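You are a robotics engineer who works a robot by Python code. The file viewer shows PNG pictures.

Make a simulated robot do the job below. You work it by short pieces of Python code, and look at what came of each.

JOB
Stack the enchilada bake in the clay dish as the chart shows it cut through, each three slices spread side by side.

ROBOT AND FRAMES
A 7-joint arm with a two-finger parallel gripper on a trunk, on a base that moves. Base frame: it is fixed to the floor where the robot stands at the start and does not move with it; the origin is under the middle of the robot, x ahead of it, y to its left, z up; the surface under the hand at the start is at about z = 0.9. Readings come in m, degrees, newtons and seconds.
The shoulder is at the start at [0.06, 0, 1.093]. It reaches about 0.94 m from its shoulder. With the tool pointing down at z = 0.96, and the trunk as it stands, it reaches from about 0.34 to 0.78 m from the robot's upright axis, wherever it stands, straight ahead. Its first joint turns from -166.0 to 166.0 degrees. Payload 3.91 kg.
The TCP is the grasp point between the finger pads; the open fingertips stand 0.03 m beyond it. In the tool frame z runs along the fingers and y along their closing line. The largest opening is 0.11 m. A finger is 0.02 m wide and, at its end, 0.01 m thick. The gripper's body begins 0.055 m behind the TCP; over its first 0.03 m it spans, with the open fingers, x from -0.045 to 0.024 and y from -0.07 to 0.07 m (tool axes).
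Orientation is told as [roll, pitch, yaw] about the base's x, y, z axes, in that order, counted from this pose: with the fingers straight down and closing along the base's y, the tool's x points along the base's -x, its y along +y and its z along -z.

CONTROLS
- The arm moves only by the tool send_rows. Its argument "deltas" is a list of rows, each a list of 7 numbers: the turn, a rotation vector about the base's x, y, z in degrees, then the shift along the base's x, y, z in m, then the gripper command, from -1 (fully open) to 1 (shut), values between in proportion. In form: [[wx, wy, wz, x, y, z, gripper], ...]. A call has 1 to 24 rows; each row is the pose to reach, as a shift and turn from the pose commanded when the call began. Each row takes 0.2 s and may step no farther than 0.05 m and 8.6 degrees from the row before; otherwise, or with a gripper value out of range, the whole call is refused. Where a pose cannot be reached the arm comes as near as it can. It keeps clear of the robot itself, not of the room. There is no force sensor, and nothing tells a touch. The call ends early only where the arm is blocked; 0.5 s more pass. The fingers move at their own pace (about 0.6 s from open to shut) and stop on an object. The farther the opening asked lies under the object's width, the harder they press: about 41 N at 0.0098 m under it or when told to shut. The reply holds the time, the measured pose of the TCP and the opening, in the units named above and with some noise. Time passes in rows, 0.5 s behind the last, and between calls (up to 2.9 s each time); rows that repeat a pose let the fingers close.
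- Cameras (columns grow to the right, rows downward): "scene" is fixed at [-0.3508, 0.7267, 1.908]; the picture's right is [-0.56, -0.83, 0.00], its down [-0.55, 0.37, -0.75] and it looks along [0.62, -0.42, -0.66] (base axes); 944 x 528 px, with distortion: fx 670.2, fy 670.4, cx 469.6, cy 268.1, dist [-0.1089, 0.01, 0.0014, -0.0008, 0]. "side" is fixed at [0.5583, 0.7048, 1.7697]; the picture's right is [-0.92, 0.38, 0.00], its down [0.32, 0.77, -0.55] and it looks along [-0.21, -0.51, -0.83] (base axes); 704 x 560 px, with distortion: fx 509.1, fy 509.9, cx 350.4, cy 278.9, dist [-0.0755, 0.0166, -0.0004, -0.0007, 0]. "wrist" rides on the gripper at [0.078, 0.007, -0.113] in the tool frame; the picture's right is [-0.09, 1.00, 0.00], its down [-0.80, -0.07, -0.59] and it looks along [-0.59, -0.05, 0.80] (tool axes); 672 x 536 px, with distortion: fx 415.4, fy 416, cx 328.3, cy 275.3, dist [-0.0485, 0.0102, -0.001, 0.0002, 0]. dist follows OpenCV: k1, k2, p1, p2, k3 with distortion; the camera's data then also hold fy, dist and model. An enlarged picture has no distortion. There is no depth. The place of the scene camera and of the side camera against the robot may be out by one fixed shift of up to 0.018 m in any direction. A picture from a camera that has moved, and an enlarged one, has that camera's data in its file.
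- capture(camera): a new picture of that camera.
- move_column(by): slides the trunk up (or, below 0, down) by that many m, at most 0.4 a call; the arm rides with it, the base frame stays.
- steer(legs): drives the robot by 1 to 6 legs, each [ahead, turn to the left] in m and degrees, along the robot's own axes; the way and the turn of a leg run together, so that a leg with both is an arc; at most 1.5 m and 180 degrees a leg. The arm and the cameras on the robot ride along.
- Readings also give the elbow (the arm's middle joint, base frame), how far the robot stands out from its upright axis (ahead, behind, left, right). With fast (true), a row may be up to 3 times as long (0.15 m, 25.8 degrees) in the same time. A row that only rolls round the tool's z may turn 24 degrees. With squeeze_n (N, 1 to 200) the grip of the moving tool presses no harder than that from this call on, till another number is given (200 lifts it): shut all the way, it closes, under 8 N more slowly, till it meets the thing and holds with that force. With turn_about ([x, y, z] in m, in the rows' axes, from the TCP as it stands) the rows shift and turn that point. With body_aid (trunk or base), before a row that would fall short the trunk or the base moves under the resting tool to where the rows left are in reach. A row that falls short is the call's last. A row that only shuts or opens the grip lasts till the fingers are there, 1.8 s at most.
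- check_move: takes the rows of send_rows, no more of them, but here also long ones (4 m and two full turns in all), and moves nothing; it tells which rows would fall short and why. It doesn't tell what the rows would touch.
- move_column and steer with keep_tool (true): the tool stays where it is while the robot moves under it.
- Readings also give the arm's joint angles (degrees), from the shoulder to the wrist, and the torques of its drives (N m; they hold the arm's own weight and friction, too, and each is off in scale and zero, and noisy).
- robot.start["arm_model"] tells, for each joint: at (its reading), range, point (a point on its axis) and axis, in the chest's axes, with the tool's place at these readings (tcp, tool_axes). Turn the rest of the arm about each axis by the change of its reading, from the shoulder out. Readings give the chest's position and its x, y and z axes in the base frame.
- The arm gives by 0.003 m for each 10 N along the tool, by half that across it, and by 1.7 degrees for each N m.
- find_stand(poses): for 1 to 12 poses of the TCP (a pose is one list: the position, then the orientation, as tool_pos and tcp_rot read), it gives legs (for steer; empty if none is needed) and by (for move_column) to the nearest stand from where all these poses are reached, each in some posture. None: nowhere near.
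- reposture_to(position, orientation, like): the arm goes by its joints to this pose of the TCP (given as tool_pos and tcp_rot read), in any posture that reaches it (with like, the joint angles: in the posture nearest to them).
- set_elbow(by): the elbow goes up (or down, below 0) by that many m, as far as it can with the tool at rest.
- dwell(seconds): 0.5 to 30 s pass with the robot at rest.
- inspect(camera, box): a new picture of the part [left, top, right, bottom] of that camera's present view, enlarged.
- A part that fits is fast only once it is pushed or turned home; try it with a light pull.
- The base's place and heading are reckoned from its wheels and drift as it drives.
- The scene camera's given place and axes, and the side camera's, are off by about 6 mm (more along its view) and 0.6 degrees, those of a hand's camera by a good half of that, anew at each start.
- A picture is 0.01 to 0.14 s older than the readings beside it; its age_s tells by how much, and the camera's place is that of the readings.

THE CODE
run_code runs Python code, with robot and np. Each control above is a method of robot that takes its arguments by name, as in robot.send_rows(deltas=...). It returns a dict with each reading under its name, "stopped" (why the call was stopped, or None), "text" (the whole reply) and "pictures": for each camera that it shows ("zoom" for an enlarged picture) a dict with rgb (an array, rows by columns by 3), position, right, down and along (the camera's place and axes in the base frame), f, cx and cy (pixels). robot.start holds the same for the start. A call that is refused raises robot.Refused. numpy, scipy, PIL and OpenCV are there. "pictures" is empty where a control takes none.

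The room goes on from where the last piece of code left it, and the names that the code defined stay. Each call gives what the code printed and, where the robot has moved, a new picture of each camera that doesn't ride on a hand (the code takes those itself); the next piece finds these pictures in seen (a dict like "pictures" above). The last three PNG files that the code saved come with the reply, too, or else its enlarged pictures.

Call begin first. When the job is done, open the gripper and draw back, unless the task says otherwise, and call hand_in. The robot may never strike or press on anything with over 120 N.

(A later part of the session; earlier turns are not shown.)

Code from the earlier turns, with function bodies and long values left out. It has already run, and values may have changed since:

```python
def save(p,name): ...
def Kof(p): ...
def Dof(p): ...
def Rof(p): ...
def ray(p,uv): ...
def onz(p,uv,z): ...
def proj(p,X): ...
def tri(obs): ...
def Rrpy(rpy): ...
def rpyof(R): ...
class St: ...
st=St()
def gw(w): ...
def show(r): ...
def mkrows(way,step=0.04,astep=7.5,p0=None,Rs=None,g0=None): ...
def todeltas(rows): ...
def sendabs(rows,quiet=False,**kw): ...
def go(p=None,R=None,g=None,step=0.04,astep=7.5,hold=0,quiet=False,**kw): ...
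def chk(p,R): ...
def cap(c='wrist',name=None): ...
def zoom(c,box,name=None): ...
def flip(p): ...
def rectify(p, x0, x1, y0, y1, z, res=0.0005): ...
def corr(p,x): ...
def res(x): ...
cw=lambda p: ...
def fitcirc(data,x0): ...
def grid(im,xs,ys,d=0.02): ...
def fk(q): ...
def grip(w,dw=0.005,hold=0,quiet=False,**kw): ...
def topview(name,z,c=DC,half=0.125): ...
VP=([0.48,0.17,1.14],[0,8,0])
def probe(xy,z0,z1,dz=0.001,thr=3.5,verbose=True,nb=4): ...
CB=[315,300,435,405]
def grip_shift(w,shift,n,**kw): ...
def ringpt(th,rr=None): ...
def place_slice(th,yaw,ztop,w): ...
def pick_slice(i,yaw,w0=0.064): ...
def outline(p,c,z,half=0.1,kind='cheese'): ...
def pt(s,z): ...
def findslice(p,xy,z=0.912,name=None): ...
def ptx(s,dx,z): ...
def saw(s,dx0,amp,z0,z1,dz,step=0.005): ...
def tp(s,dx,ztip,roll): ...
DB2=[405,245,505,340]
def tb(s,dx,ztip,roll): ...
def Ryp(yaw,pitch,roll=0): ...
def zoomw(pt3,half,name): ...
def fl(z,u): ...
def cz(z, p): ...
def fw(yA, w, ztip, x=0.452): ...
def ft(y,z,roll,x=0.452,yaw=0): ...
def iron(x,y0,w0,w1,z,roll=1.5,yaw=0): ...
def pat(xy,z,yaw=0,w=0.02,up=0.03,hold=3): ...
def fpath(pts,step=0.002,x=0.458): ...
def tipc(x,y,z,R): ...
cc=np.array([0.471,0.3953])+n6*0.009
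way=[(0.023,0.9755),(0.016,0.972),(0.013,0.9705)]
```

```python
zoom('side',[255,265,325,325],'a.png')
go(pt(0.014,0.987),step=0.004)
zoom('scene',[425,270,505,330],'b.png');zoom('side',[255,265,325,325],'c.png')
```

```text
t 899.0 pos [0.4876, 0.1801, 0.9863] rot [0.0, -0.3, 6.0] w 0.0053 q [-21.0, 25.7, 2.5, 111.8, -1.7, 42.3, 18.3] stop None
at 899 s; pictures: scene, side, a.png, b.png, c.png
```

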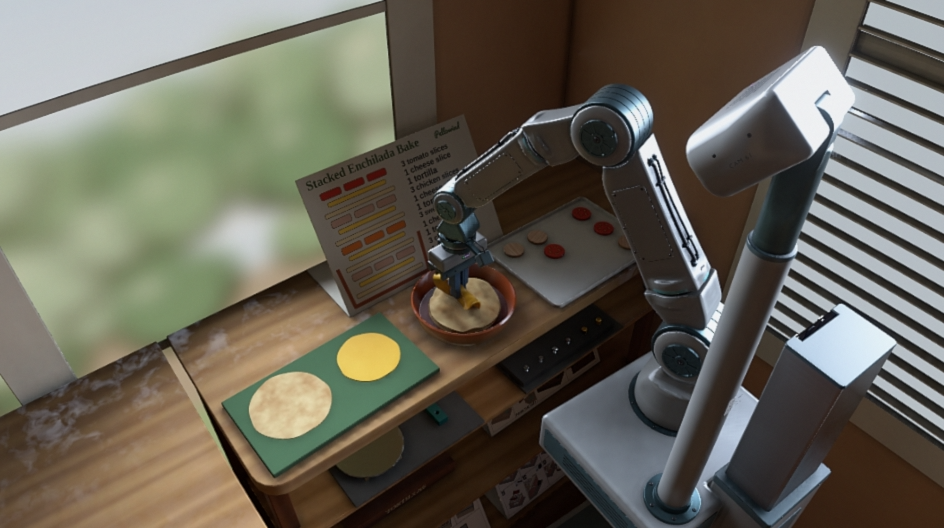

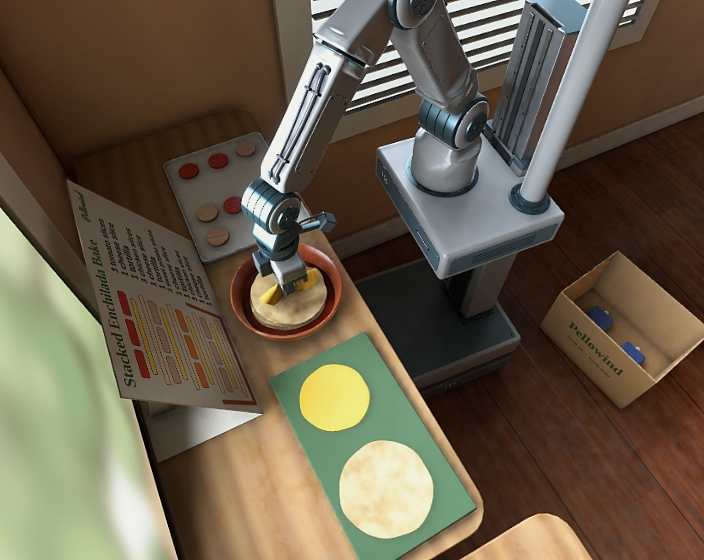

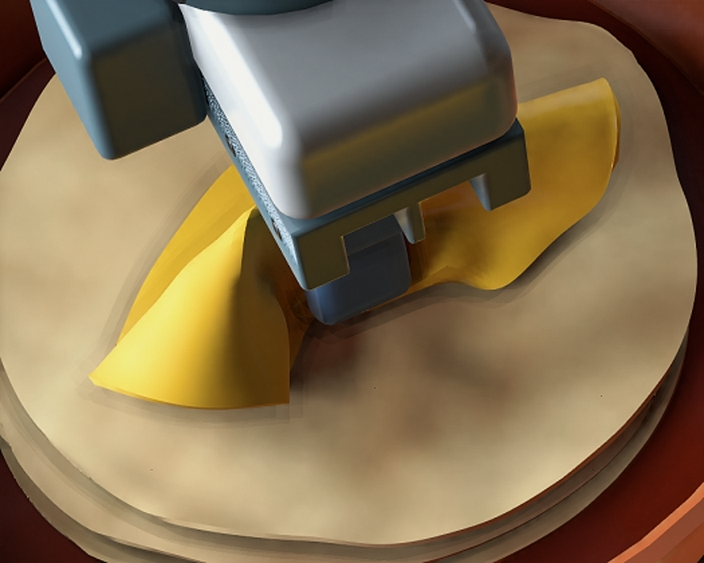

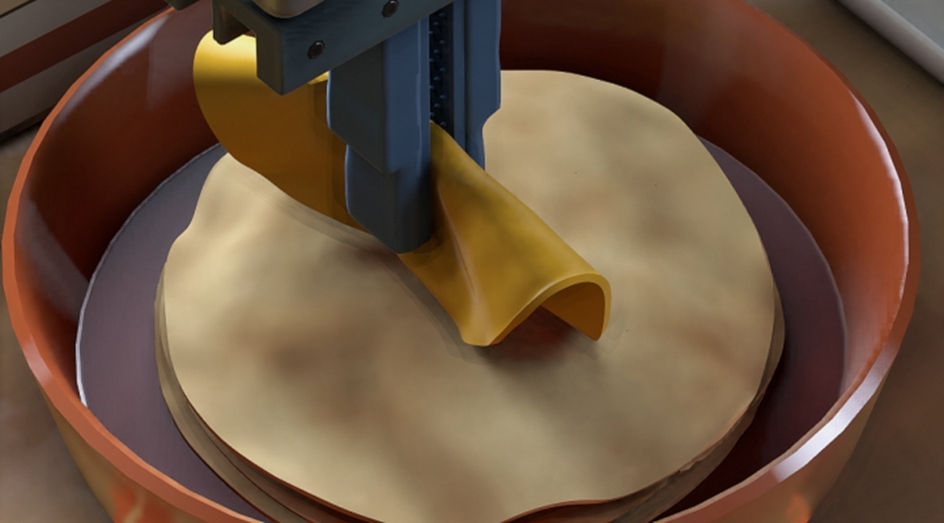

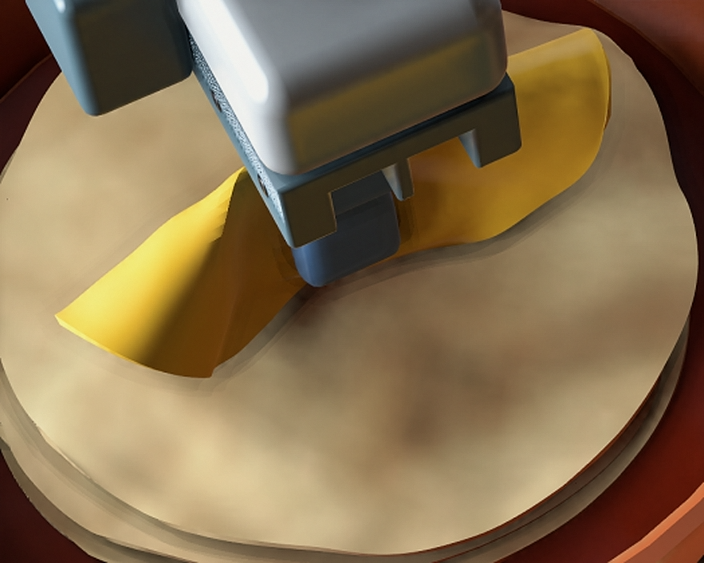

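```python
sendabs(mkrows([tp(0.020,0,0.958,10),tp(0.027,0,0.959,32)],step=0.003,astep=3))
zoom('scene',[425,270,505,330],'a.png');zoom('side',[255,265,325,325],'b.png');cap('wrist','c.png')
```

```text
t 902.2 pos [0.487, 0.1793, 0.9841] rot [32.4, 0.0, 6.0] w 0.0052 q [11.1, 29.4, 24.7, 116.6, 33.8, 38.7, -22.7] stop None
at 902 s; pictures: scene, side, a.png, b.png, c.png
```

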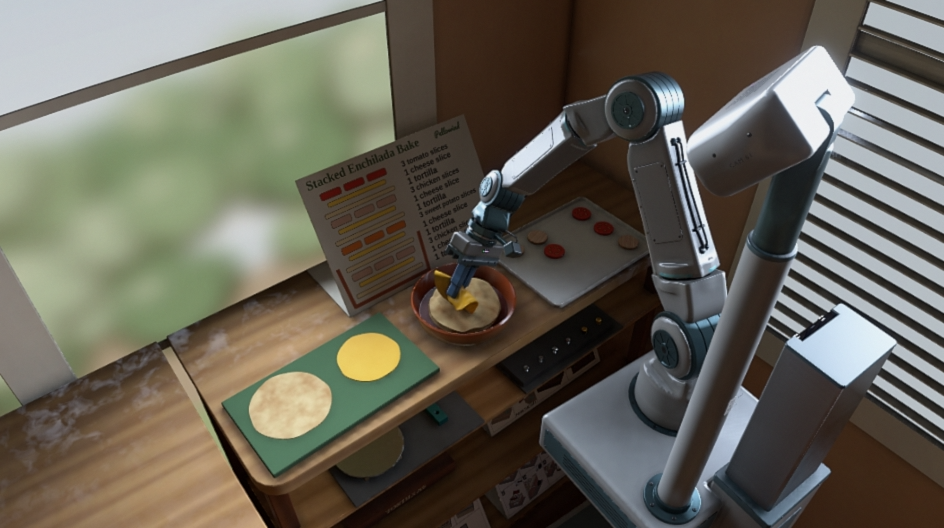

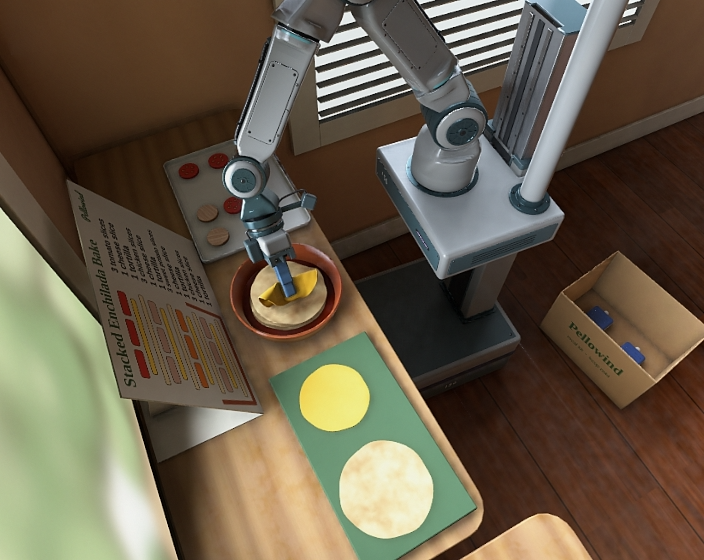

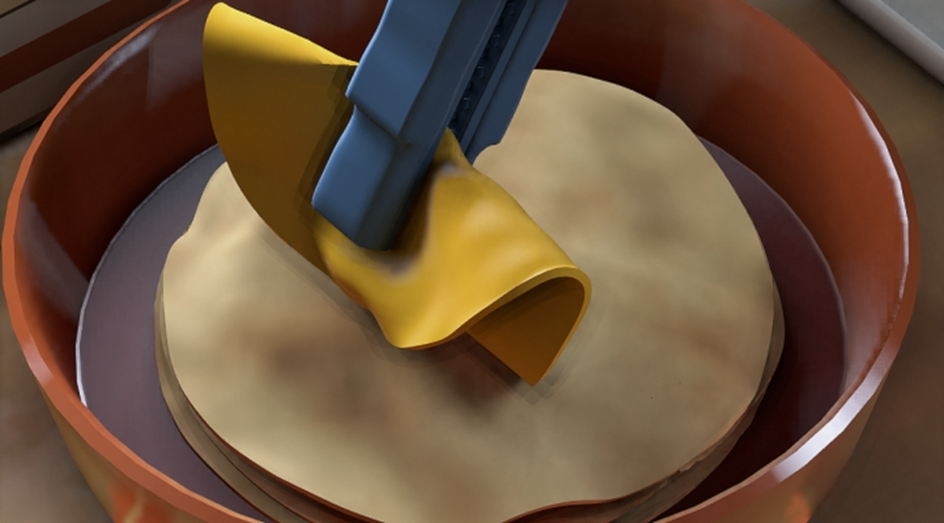

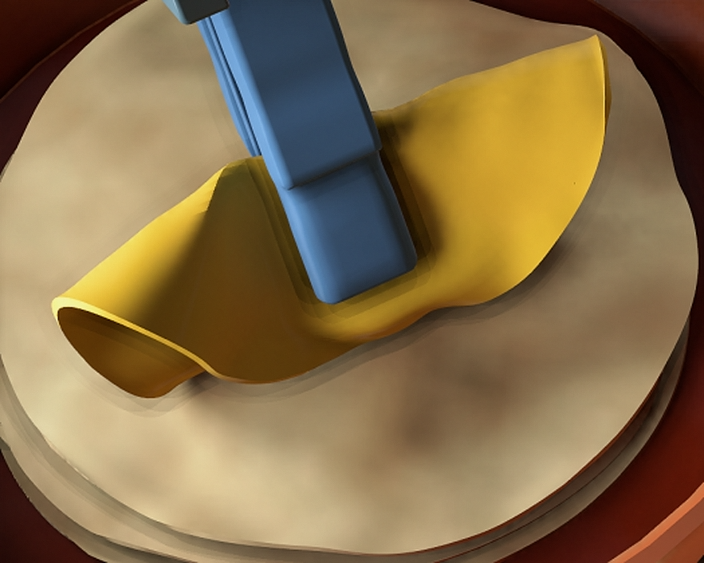

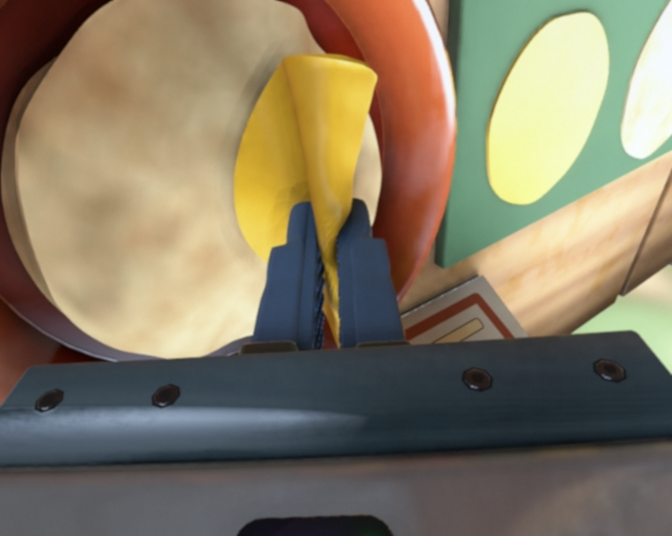

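```python
sendabs(mkrows([tp(0.036,0,0.958,46)],step=0.003,astep=3))
zoom('scene',[425,270,505,330],'a.png')
sendabs(mkrows([tp(0.037,0,0.951,46),tp(0.034,0,0.948,46),tp(0.024,0,0.947,46)],step=0.002,astep=3))
print(st.last['joint torques'])
zoom('scene',[425,270,505,330],'b.png');zoom('side',[255,265,325,325],'c.png')
```

```text
t 903.7 pos [0.4867, 0.1839, 0.978] rot [45.8, -0.1, 6.1] w 0.0052 q [21.9, 36.0, 32.8, 117.5, 44.8, 40.6, -37.4] stop None
t 906.7 pos [0.4882, 0.1708, 0.9669] rot [45.8, -0.1, 6.1] w 0.0052 q [23.0, 37.4, 32.3, 117.5, 44.2, 40.4, -39.1] stop None
[-0.04, -15.46, 2.95, -4.62, 0.23, 0.66, -0.01]
at 907 s; pictures: scene, side, a.png, b.png, c.png
```

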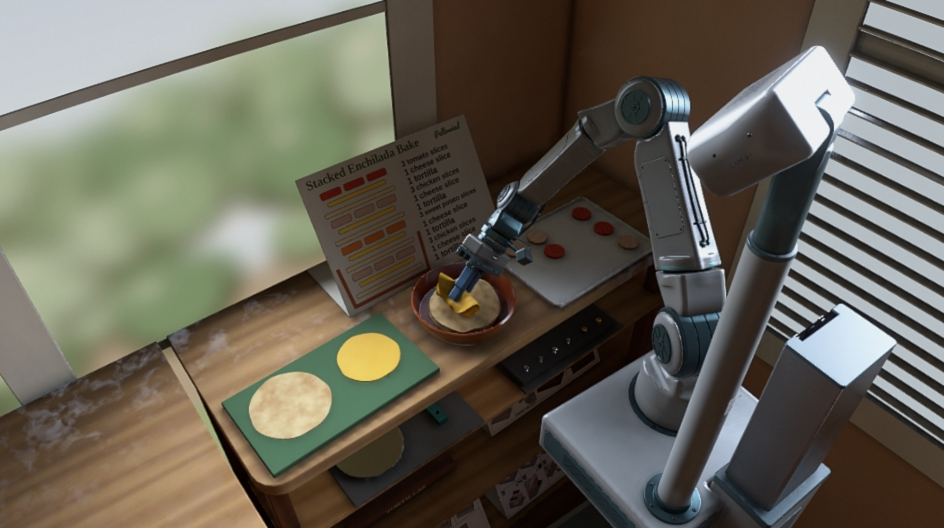

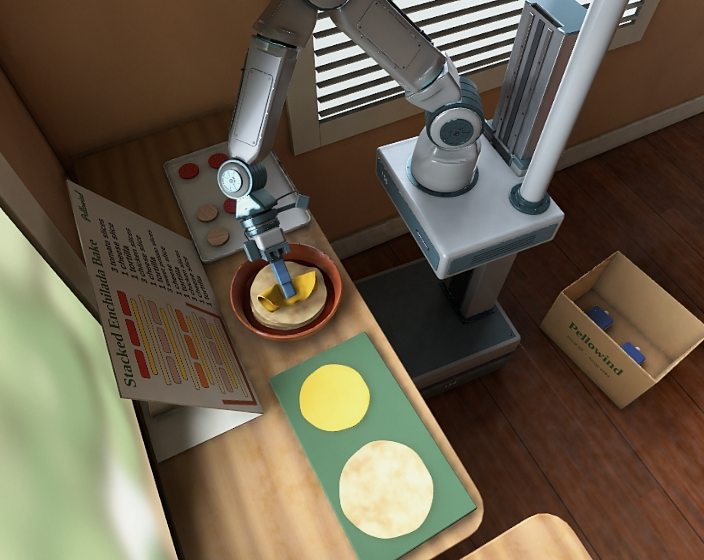

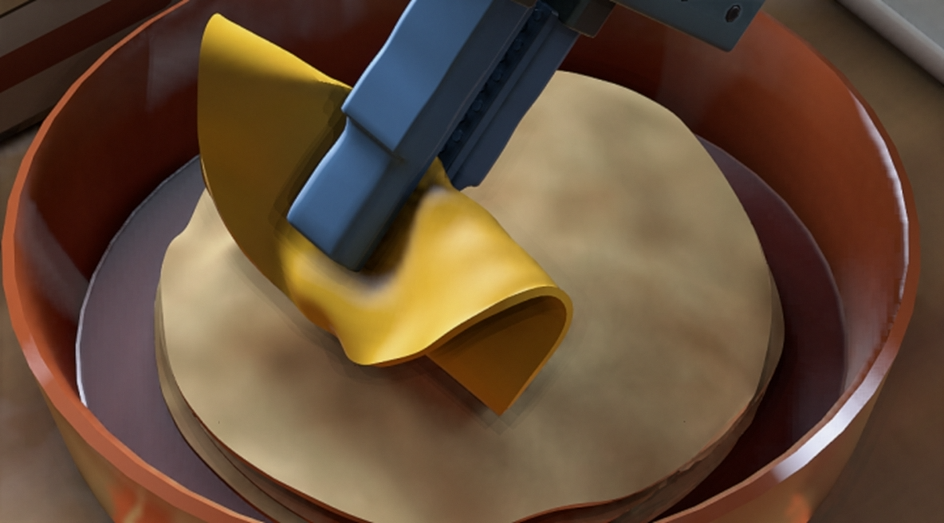

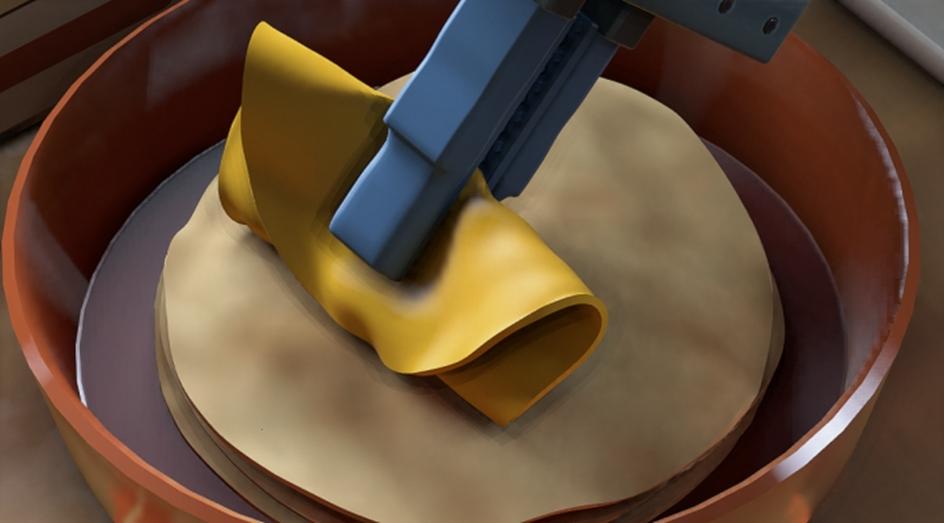

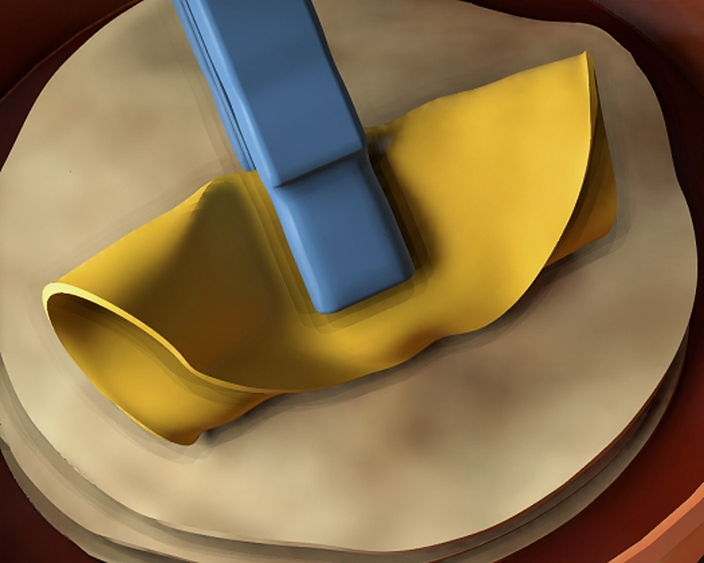

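```python
sendabs(mkrows([tp(0.024,0,0.975,40),tp(0.0,0,0.985,0),tp(-0.012,0,0.975,-42)],step=0.006,astep=5))
zoom('scene',[425,260,505,330],'a.png');cap('wrist','b.png')
sendabs(mkrows([tp(-0.012,0,0.956,-45),tp(-0.005,0,0.947,-45)],step=0.003,astep=5))
cap('wrist','c.png')
```

```text
t 911.7 pos [0.4876, 0.1765, 0.9976] rot [-42.1, -0.3, 6.1] w 0.0052 q [-42.1, 36.2, -6.7, 101.7, -34.2, 69.4, 50.1] stop None
t 915.0 pos [0.4853, 0.1841, 0.9668] rot [-44.8, -0.2, 6.1] w 0.0052 q [-43.8, 40.8, -7.1, 100.5, -35.0, 69.4, 53.2] stop None
at 915 s; pictures: scene, side, a.png, b.png, c.png
```

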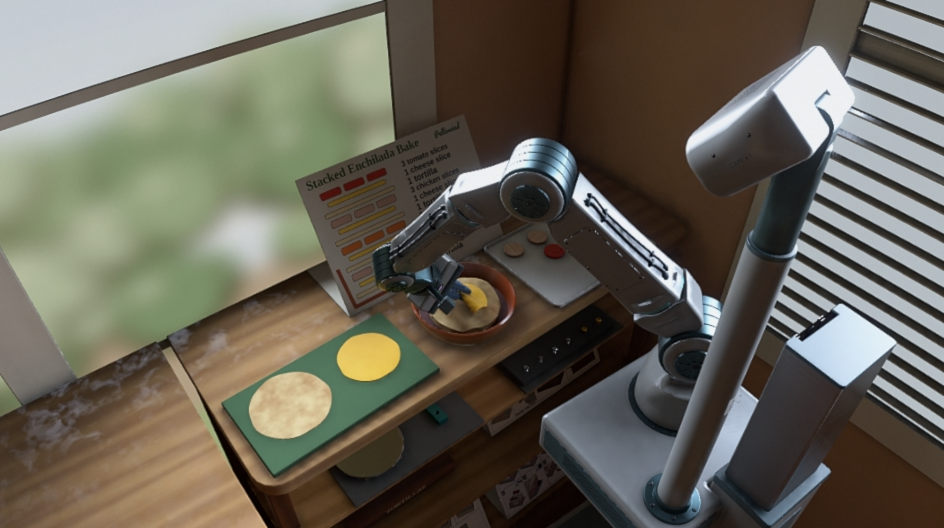

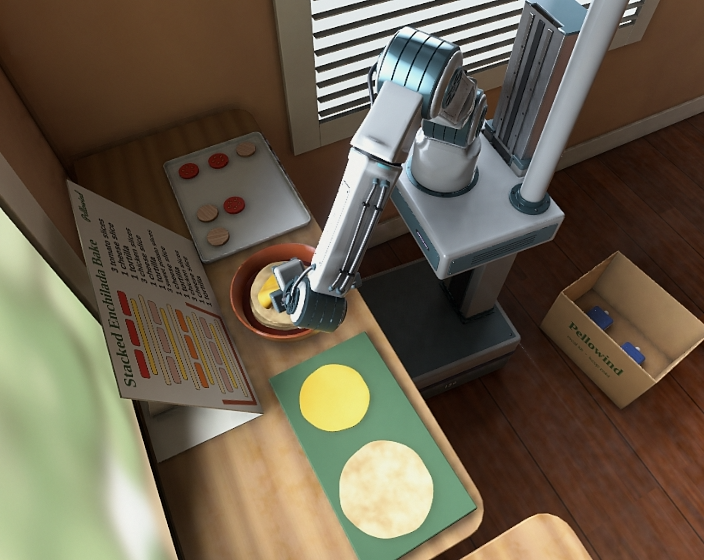

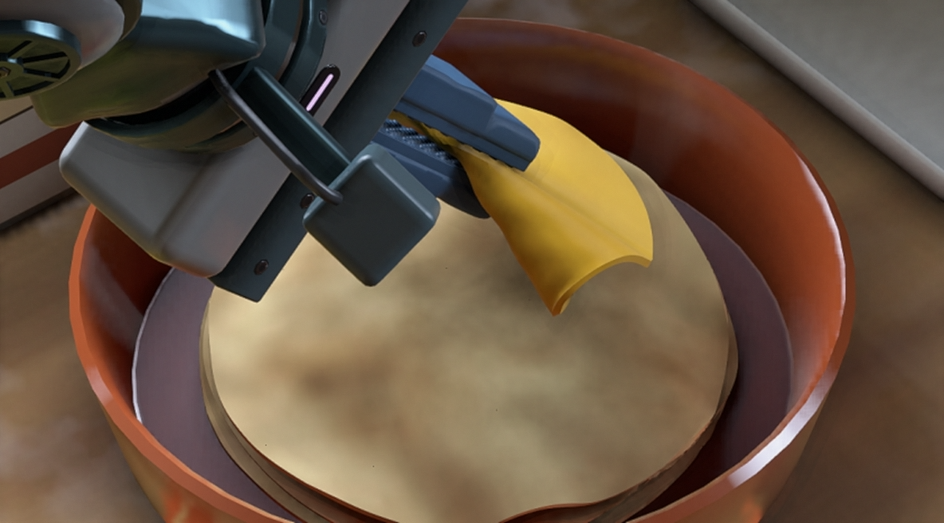

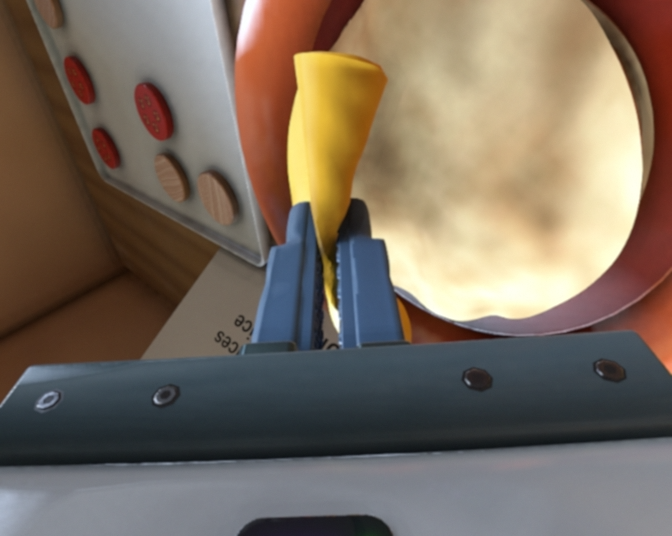

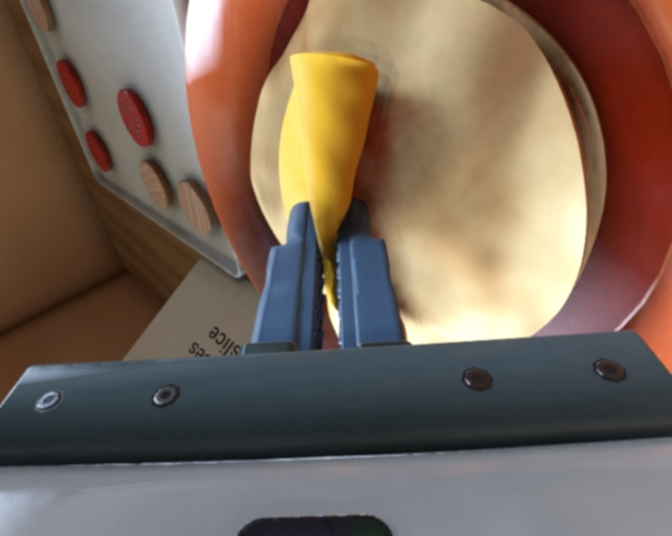

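```python
sendabs(mkrows([tp(-0.003,0,0.9495,-45)],step=0.003,astep=5),quiet=True)
grip(0.016,dw=0.004,hold=2)
cap('wrist','a.png')
sendabs(mkrows([tp(0.012,0,0.958,-45),tp(0.04,0,0.975,-45),tp(0.06,0,1.02,-30)],step=0.005,astep=4))
go(*VP,g=-1)
zoom('scene',[425,270,505,330],'b.png');zoom('side',[245,255,335,330],'c.png')
```

```text
t 917.1 pos [0.4859, 0.1858, 0.9698] rot [-45.2, 0.2, 6.1] w 0.0164 q [-44.0, 40.8, -7.0, 100.1, -34.9, 70.2, 52.9] stop None
  tq [-0.27, -18.59, -0.98, -5.27, -0.47, 0.78, -0.01]
t 921.9 pos [0.4813, 0.2437, 1.0456] rot [-30.2, 0.1, 6.3] w 0.0164 q [-41.5, 31.8, -1.9, 94.7, -24.8, 72.9, 45.0] stop None
t 923.5 pos [0.4794, 0.1695, 1.1408] rot [0.4, 7.8, -0.2] w 0.1102 q [-20.2, 16.3, 0.6, 97.8, 3.0, 73.1, 19.9] stop None
at 923 s; pictures: scene, side, a.png, b.png, c.png
```

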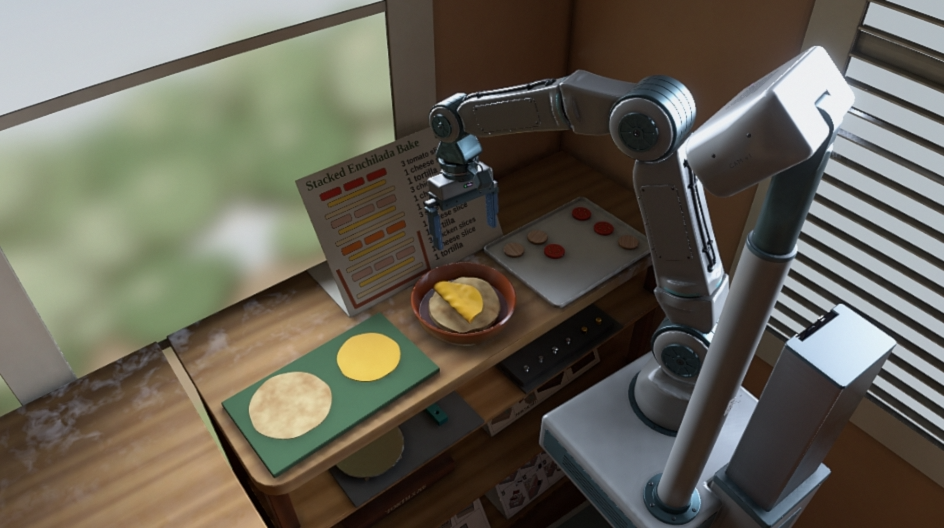

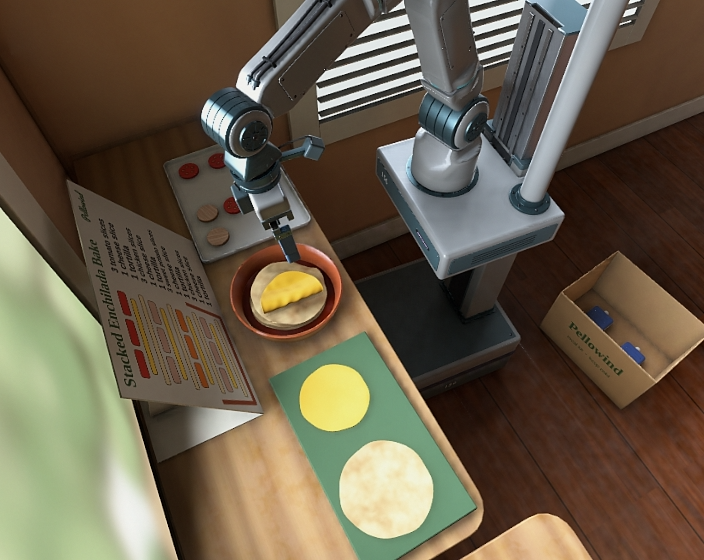

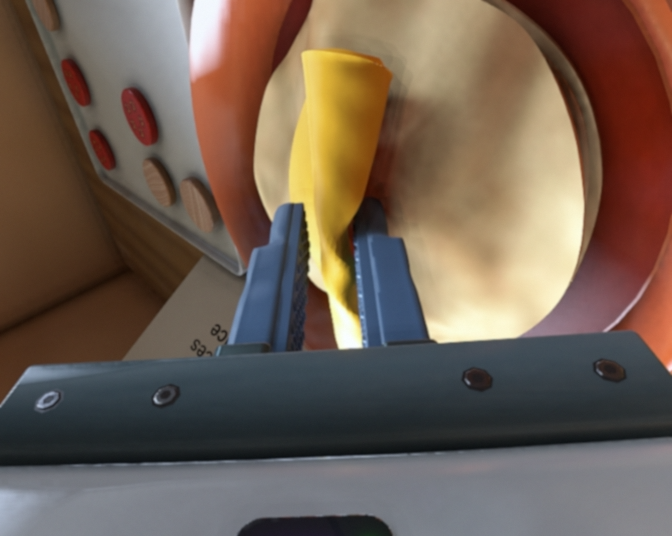

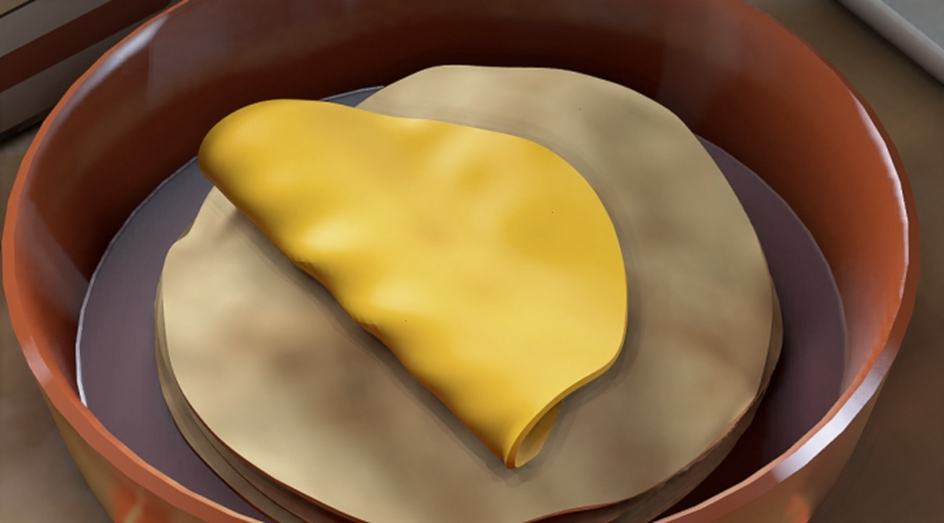

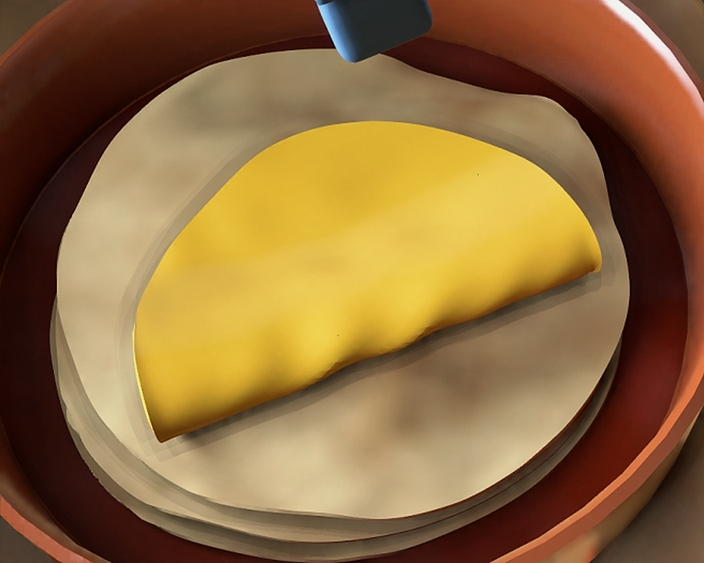

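```python
pa=topview('a.png',0.948,half=0.09)
go([0.4885,0.10,1.06],Ryp(90,-20))
go([0.4885,0.11,1.02])
pb,zb=zoomw([0.4885,0.15,0.945],150,'b.png')
go([0.4885,0.10,1.06])
go([0.43,0.16,1.06],Ryp(6,-22))
go([0.43,0.16,1.015])
pc,zc=zoomw([0.4885,0.16,0.945],150,'c.png')
go([0.44,0.16,1.06])
```

```text
t 926.5 pos [0.4883, 0.101, 1.0596] rot [0.1, -20.1, 89.9] w 0.1102 q [8.0, 16.3, 13.8, 115.0, 21.5, 49.6, -98.9] stop None
t 927.4 pos [0.4887, 0.1106, 1.0182] rot [0.2, -20.2, 89.8] w 0.1102 q [7.0, 20.6, 14.5, 117.0, 22.2, 43.0, -99.6] stop None
t 928.2 pos [0.4904, 0.1, 1.0596] rot [0.3, -20.2, 89.8] w 0.1102 q [8.2, 16.5, 14.1, 114.7, 21.3, 49.5, -98.5] stop None
t 931.1 pos [0.4304, 0.1607, 1.0613] rot [-0.1, -22.1, 5.9] w 0.1102 q [-22.2, 3.2, 5.2, 132.5, -19.9, 24.9, 38.2] stop None
t 931.9 pos [0.4297, 0.1604, 1.0154] rot [0.0, -22.0, 6.0] w 0.1102 q [-24.9, 8.8, 2.7, 135.5, -29.4, 17.2, 48.3] stop None
t 932.8 pos [0.4403, 0.1585, 1.0627] rot [0.0, -22.0, 6.1] w 0.1102 q [-20.7, 4.3, 6.0, 131.1, -19.3, 25.0, 36.8] stop None
at 933 s; pictures: scene, side, a.png, b.png, c.png
```

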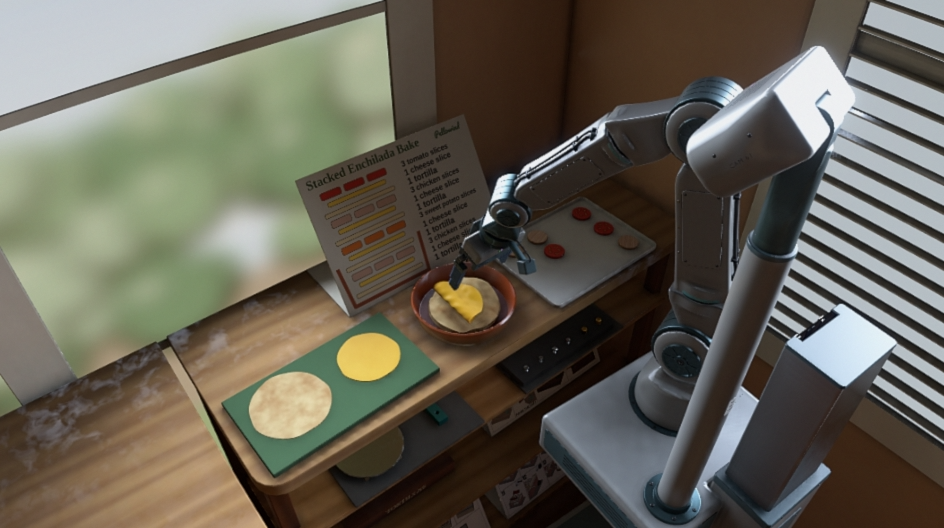

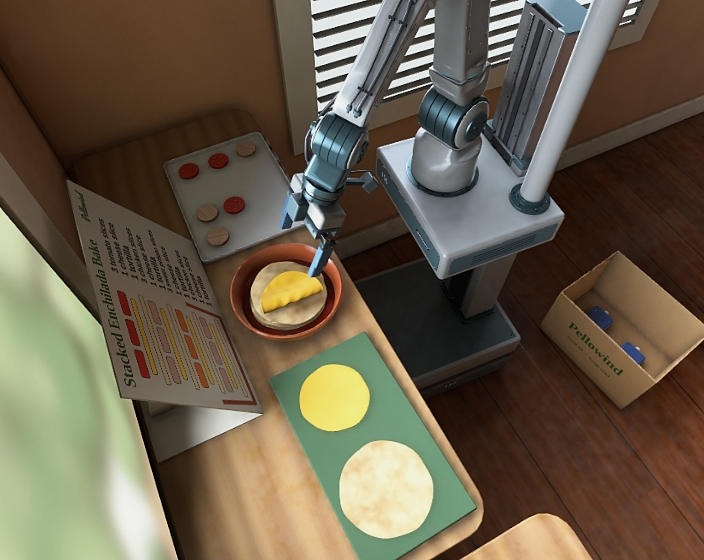

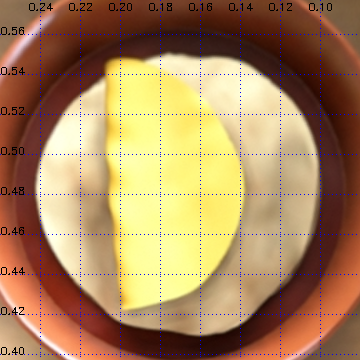

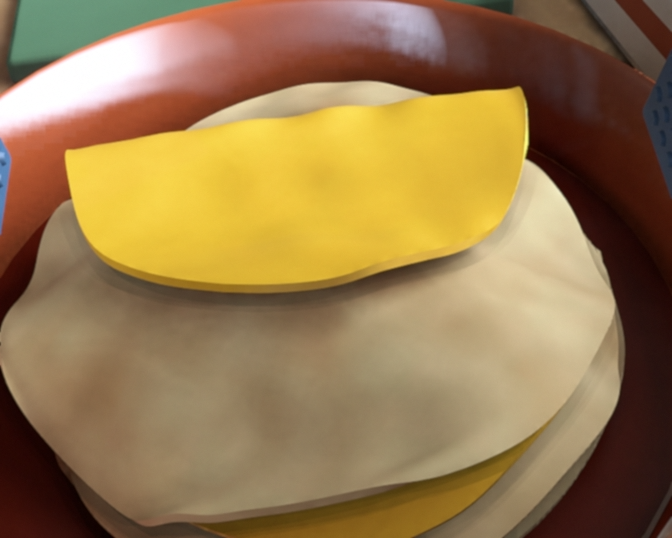

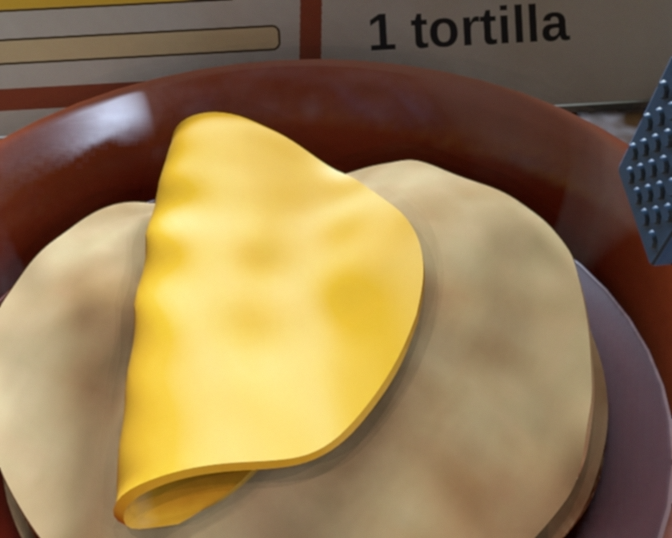

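```python
Zb=cz(zb,pb);Zc=cz(zc,pc)
for z in (0.936,0.94,0.944,0.948,0.952):
    print(z,np.round(onz(Zb,fl(zb,(280,285)),z),4),np.round(onz(Zb,fl(zb,(280,293)),z),4),np.round(onz(Zc,fl(zc,(423,270)),z),4), np.round(onz(Zc,fl(zc,(140,300)),z),4))
print(tri([(Zb,fl(zb,(67,152))),(Zc,fl(zc,(116,505)))]))
```

```text
0.936 [0.4757 0.1535 0.936 ] [0.4756 0.151  0.936 ] [0.4971 0.1371 0.936 ] [0.4867 0.2084 0.936 ]
0.94 [0.4758 0.1496 0.94  ] [0.4757 0.1472 0.94  ] [0.4923 0.1376 0.94  ] [0.4822 0.2071 0.94  ]
0.944 [0.4759 0.1458 0.944 ] [0.4759 0.1434 0.944 ] [0.4875 0.1381 0.944 ] [0.4777 0.2057 0.944 ]
0.948 [0.4761 0.1419 0.948 ] [0.476  0.1396 0.948 ] [0.4827 0.1386 0.948 ] [0.4732 0.2044 0.948 ]
0.952 [0.4762 0.138  0.952 ] [0.4762 0.1358 0.952 ] [0.4779 0.1391 0.952 ] [0.4686 0.203  0.952 ]
(array([0.4204, 0.1993, 0.9458]), [2.689396970846903e-05, 2.6893969708343475e-05])
at 933 s; pictures: none, as the robot has not moved
```

```python
def lf(y,z,w,roll=45,x=0.487,yaw=4):
    # pad-edge of the lower finger's tip at (x,y,z)
    R=Rrpy([roll,0,yaw]);c=np.array([x,y,z])+np.sign(roll)*R[:,1]*w/2
    return (c-0.03*R[:,2],R,gw(w))
def lpath(pts,step=0.002,**kw):
    rows=[];P=np.array(pts,float)
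    for a,b in zip(P[:-1],P[1:]):
        n=max(1,int(np.ceil(np.abs(b-a).max()/step)))
        rows+=[lf(*(a+(b-a)*i/n),**kw) for i in range(1,n+1)]
    return sendabs(rows)
sendabs(mkrows([lf(0.115,1.0,0.03)]),quiet=True)
sendabs(mkrows([lf(0.125,0.96,0.03)],step=0.01),quiet=True)
lpath([(0.125,0.96,0.03),(0.128,0.944,0.03),(0.143,0.944,0.03),(0.150,0.946,0.03),(0.155,0.950,0.03)],step=0.003)
zoom('scene',[425,270,505,330],'a.png');cap('wrist','b.png')
```

```text
t 940.0 pos [0.4869, 0.1442, 0.9819] rot [44.9, -0.1, 3.9] w 0.0297 q [13.3, 31.1, 16.3, 118.8, 52.9, 48.1, -45.3] stop None
at 940 s; pictures: scene, side, a.png, b.png
```

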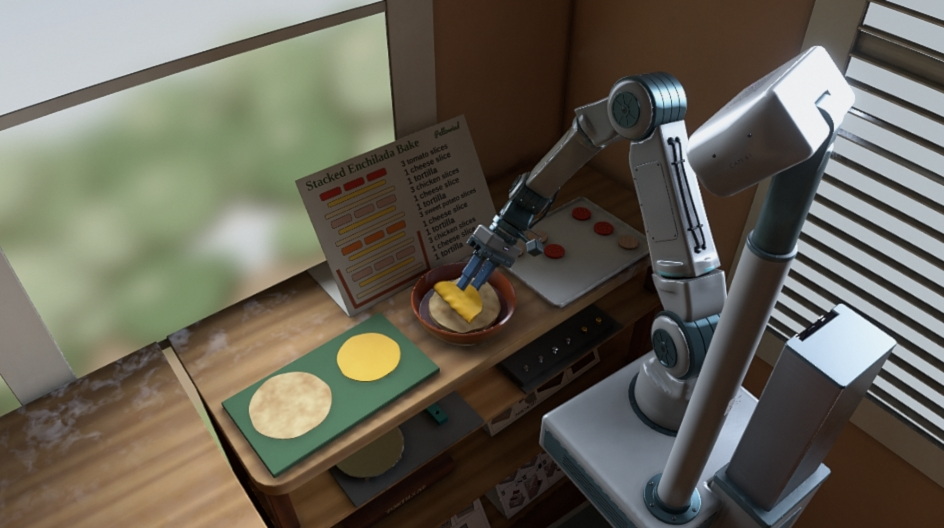

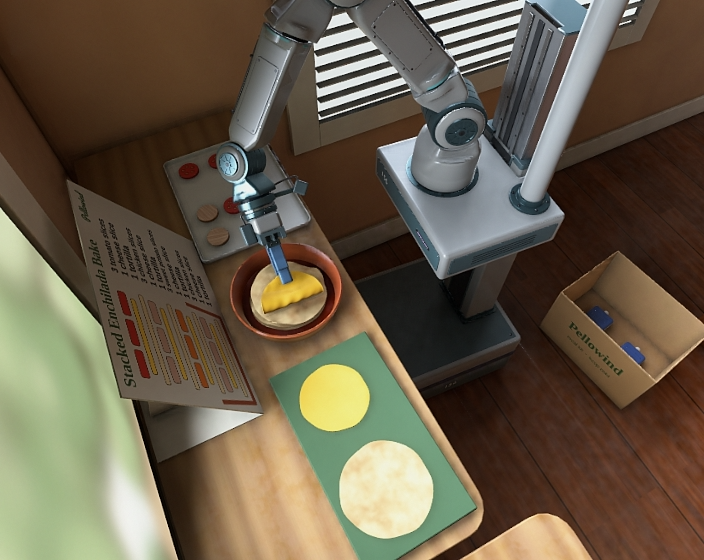

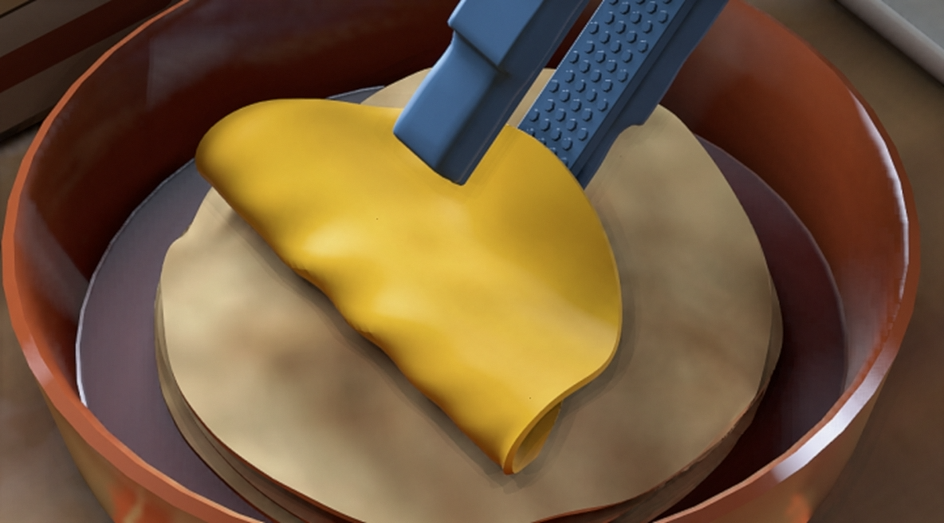

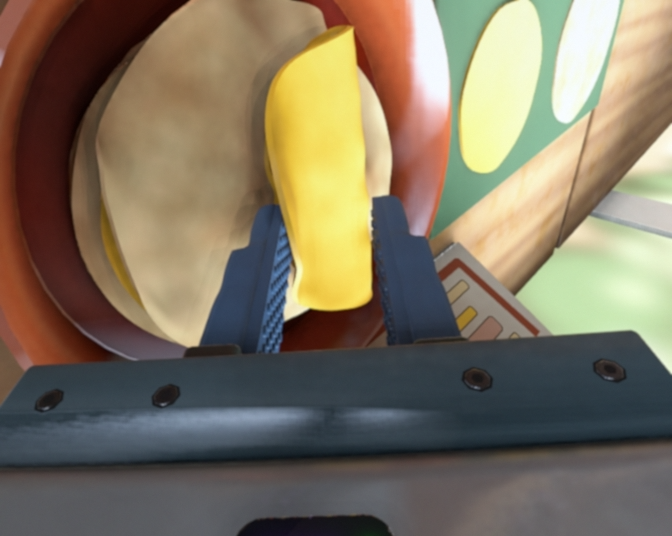

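```python
lpath([(0.155,0.950,0.03),(0.157,0.953,0.018),(0.158,0.955,0.008),(0.158,0.955,0.0015)],step=0.004)
go(hold=2)
sendabs(mkrows([ft(0.165,0.968,35,x=0.487,yaw=4),ft(0.178,0.985,18,x=0.487,yaw=4),ft(0.19,0.998,0,x=0.487,yaw=4)],step=0.004,astep=3))
zoom('scene',[425,260,505,330],'a.png')
sendabs(mkrows([ft(0.19,1.03,0,x=0.487,yaw=4),ft(0.175,1.06,0,x=0.487,yaw=4)],step=0.006,astep=3))
zoom('scene',[415,230,515,330],'b.png');cap('wrist','c.png')
```

```text
t 942.2 pos [0.4877, 0.1377, 0.9747] rot [44.9, -0.1, 3.9] w 0.0018 q [13.0, 31.9, 14.7, 118.5, 53.2, 48.6, -46.9] stop None
t 942.9 pos [0.4877, 0.1378, 0.975] rot [44.9, -0.1, 3.9] w 0.0018 q [13.0, 31.9, 14.7, 118.5, 53.2, 48.6, -46.8] stop None
t 947.4 pos [0.4878, 0.1898, 1.0294] rot [0.3, -0.1, 3.8] w 0.0018 q [-28.1, 22.3, -5.2, 109.1, 2.8, 48.5, 17.7] stop None
t 950.3 pos [0.4862, 0.1735, 1.0901] rot [0.3, -0.2, 3.8] w 0.0018 q [-26.9, 16.7, -5.7, 106.1, 2.1, 57.1, 16.5] stop None
at 951 s; pictures: scene, side, a.png, b.png, c.png
```

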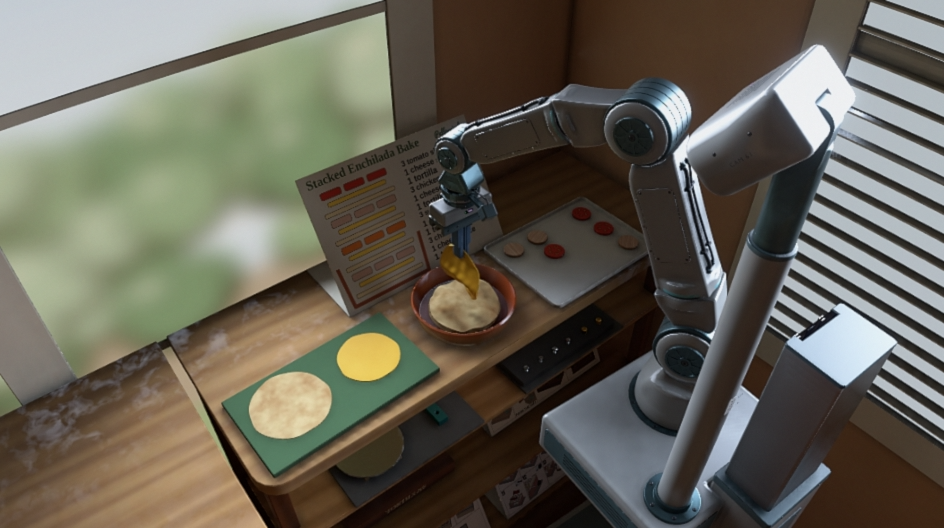

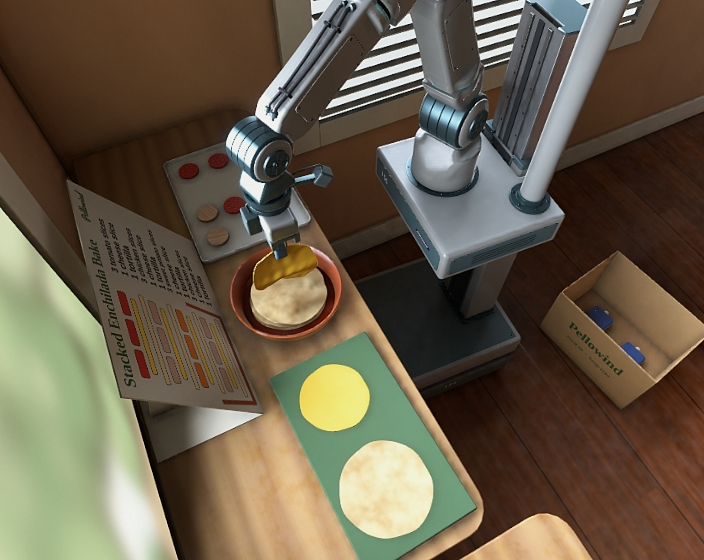

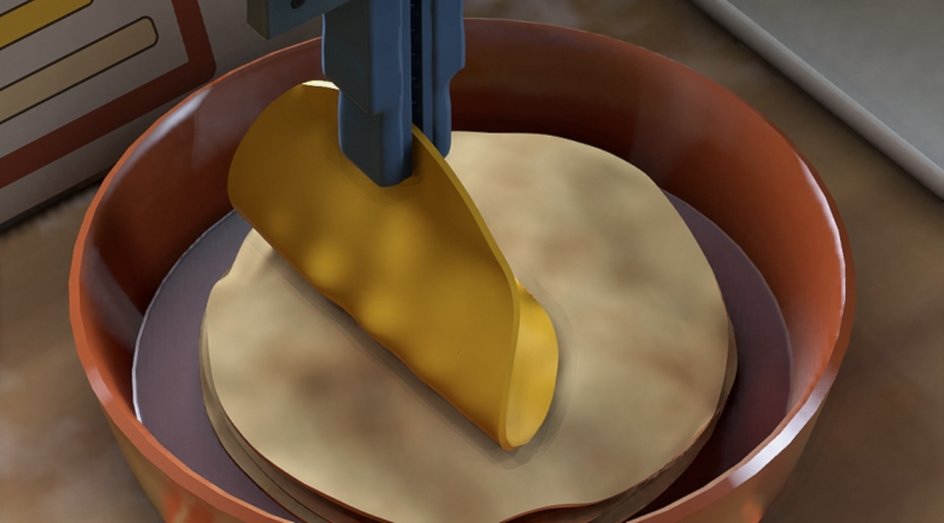

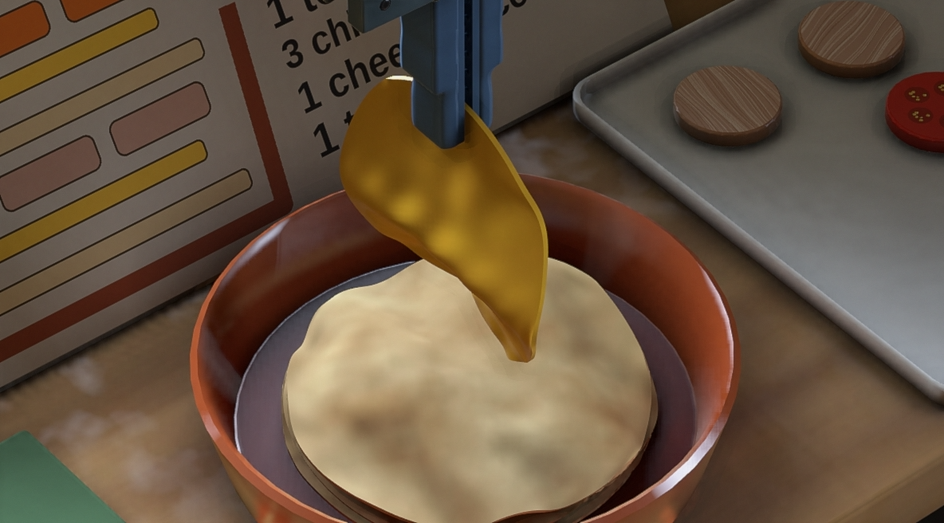

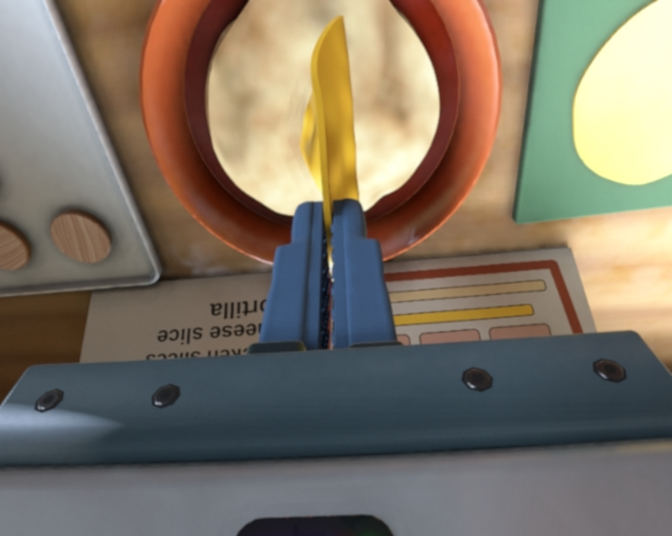

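```python
def f4(y,z,roll): return ft(y,z,roll,x=0.4885-(y-0.169)*0.07,yaw=4)
sendabs(mkrows([f4(0.124,1.06,0)],step=0.008),quiet=True)
sendabs(mkrows([f4(0.124,1.03,0),f4(0.130,1.02,-2),f4(0.146,1.007,-10)],step=0.004,astep=2))
cap('wrist','a.png')
sendabs(mkrows([f4(0.170,0.991,-22),f4(0.192,0.970,-35),f4(0.205,0.955,-43)],step=0.004,astep=2))
zoom('scene',[425,260,505,330],'b.png');cap('wrist','c.png')
```

```text
t 957.9 pos [0.4891, 0.1525, 1.0369] rot [-10.0, -0.3, 3.8] w 0.0018 q [-31.1, 21.8, -9.0, 109.1, -7.8, 52.6, 23.7] stop None
t 964.3 pos [0.4851, 0.2253, 0.9752] rot [-43.0, 0.1, 3.8] w 0.0018 q [-51.5, 43.3, -14.5, 94.1, -25.5, 72.1, 48.8] stop None
at 964 s; pictures: scene, side, a.png, b.png, c.png
```

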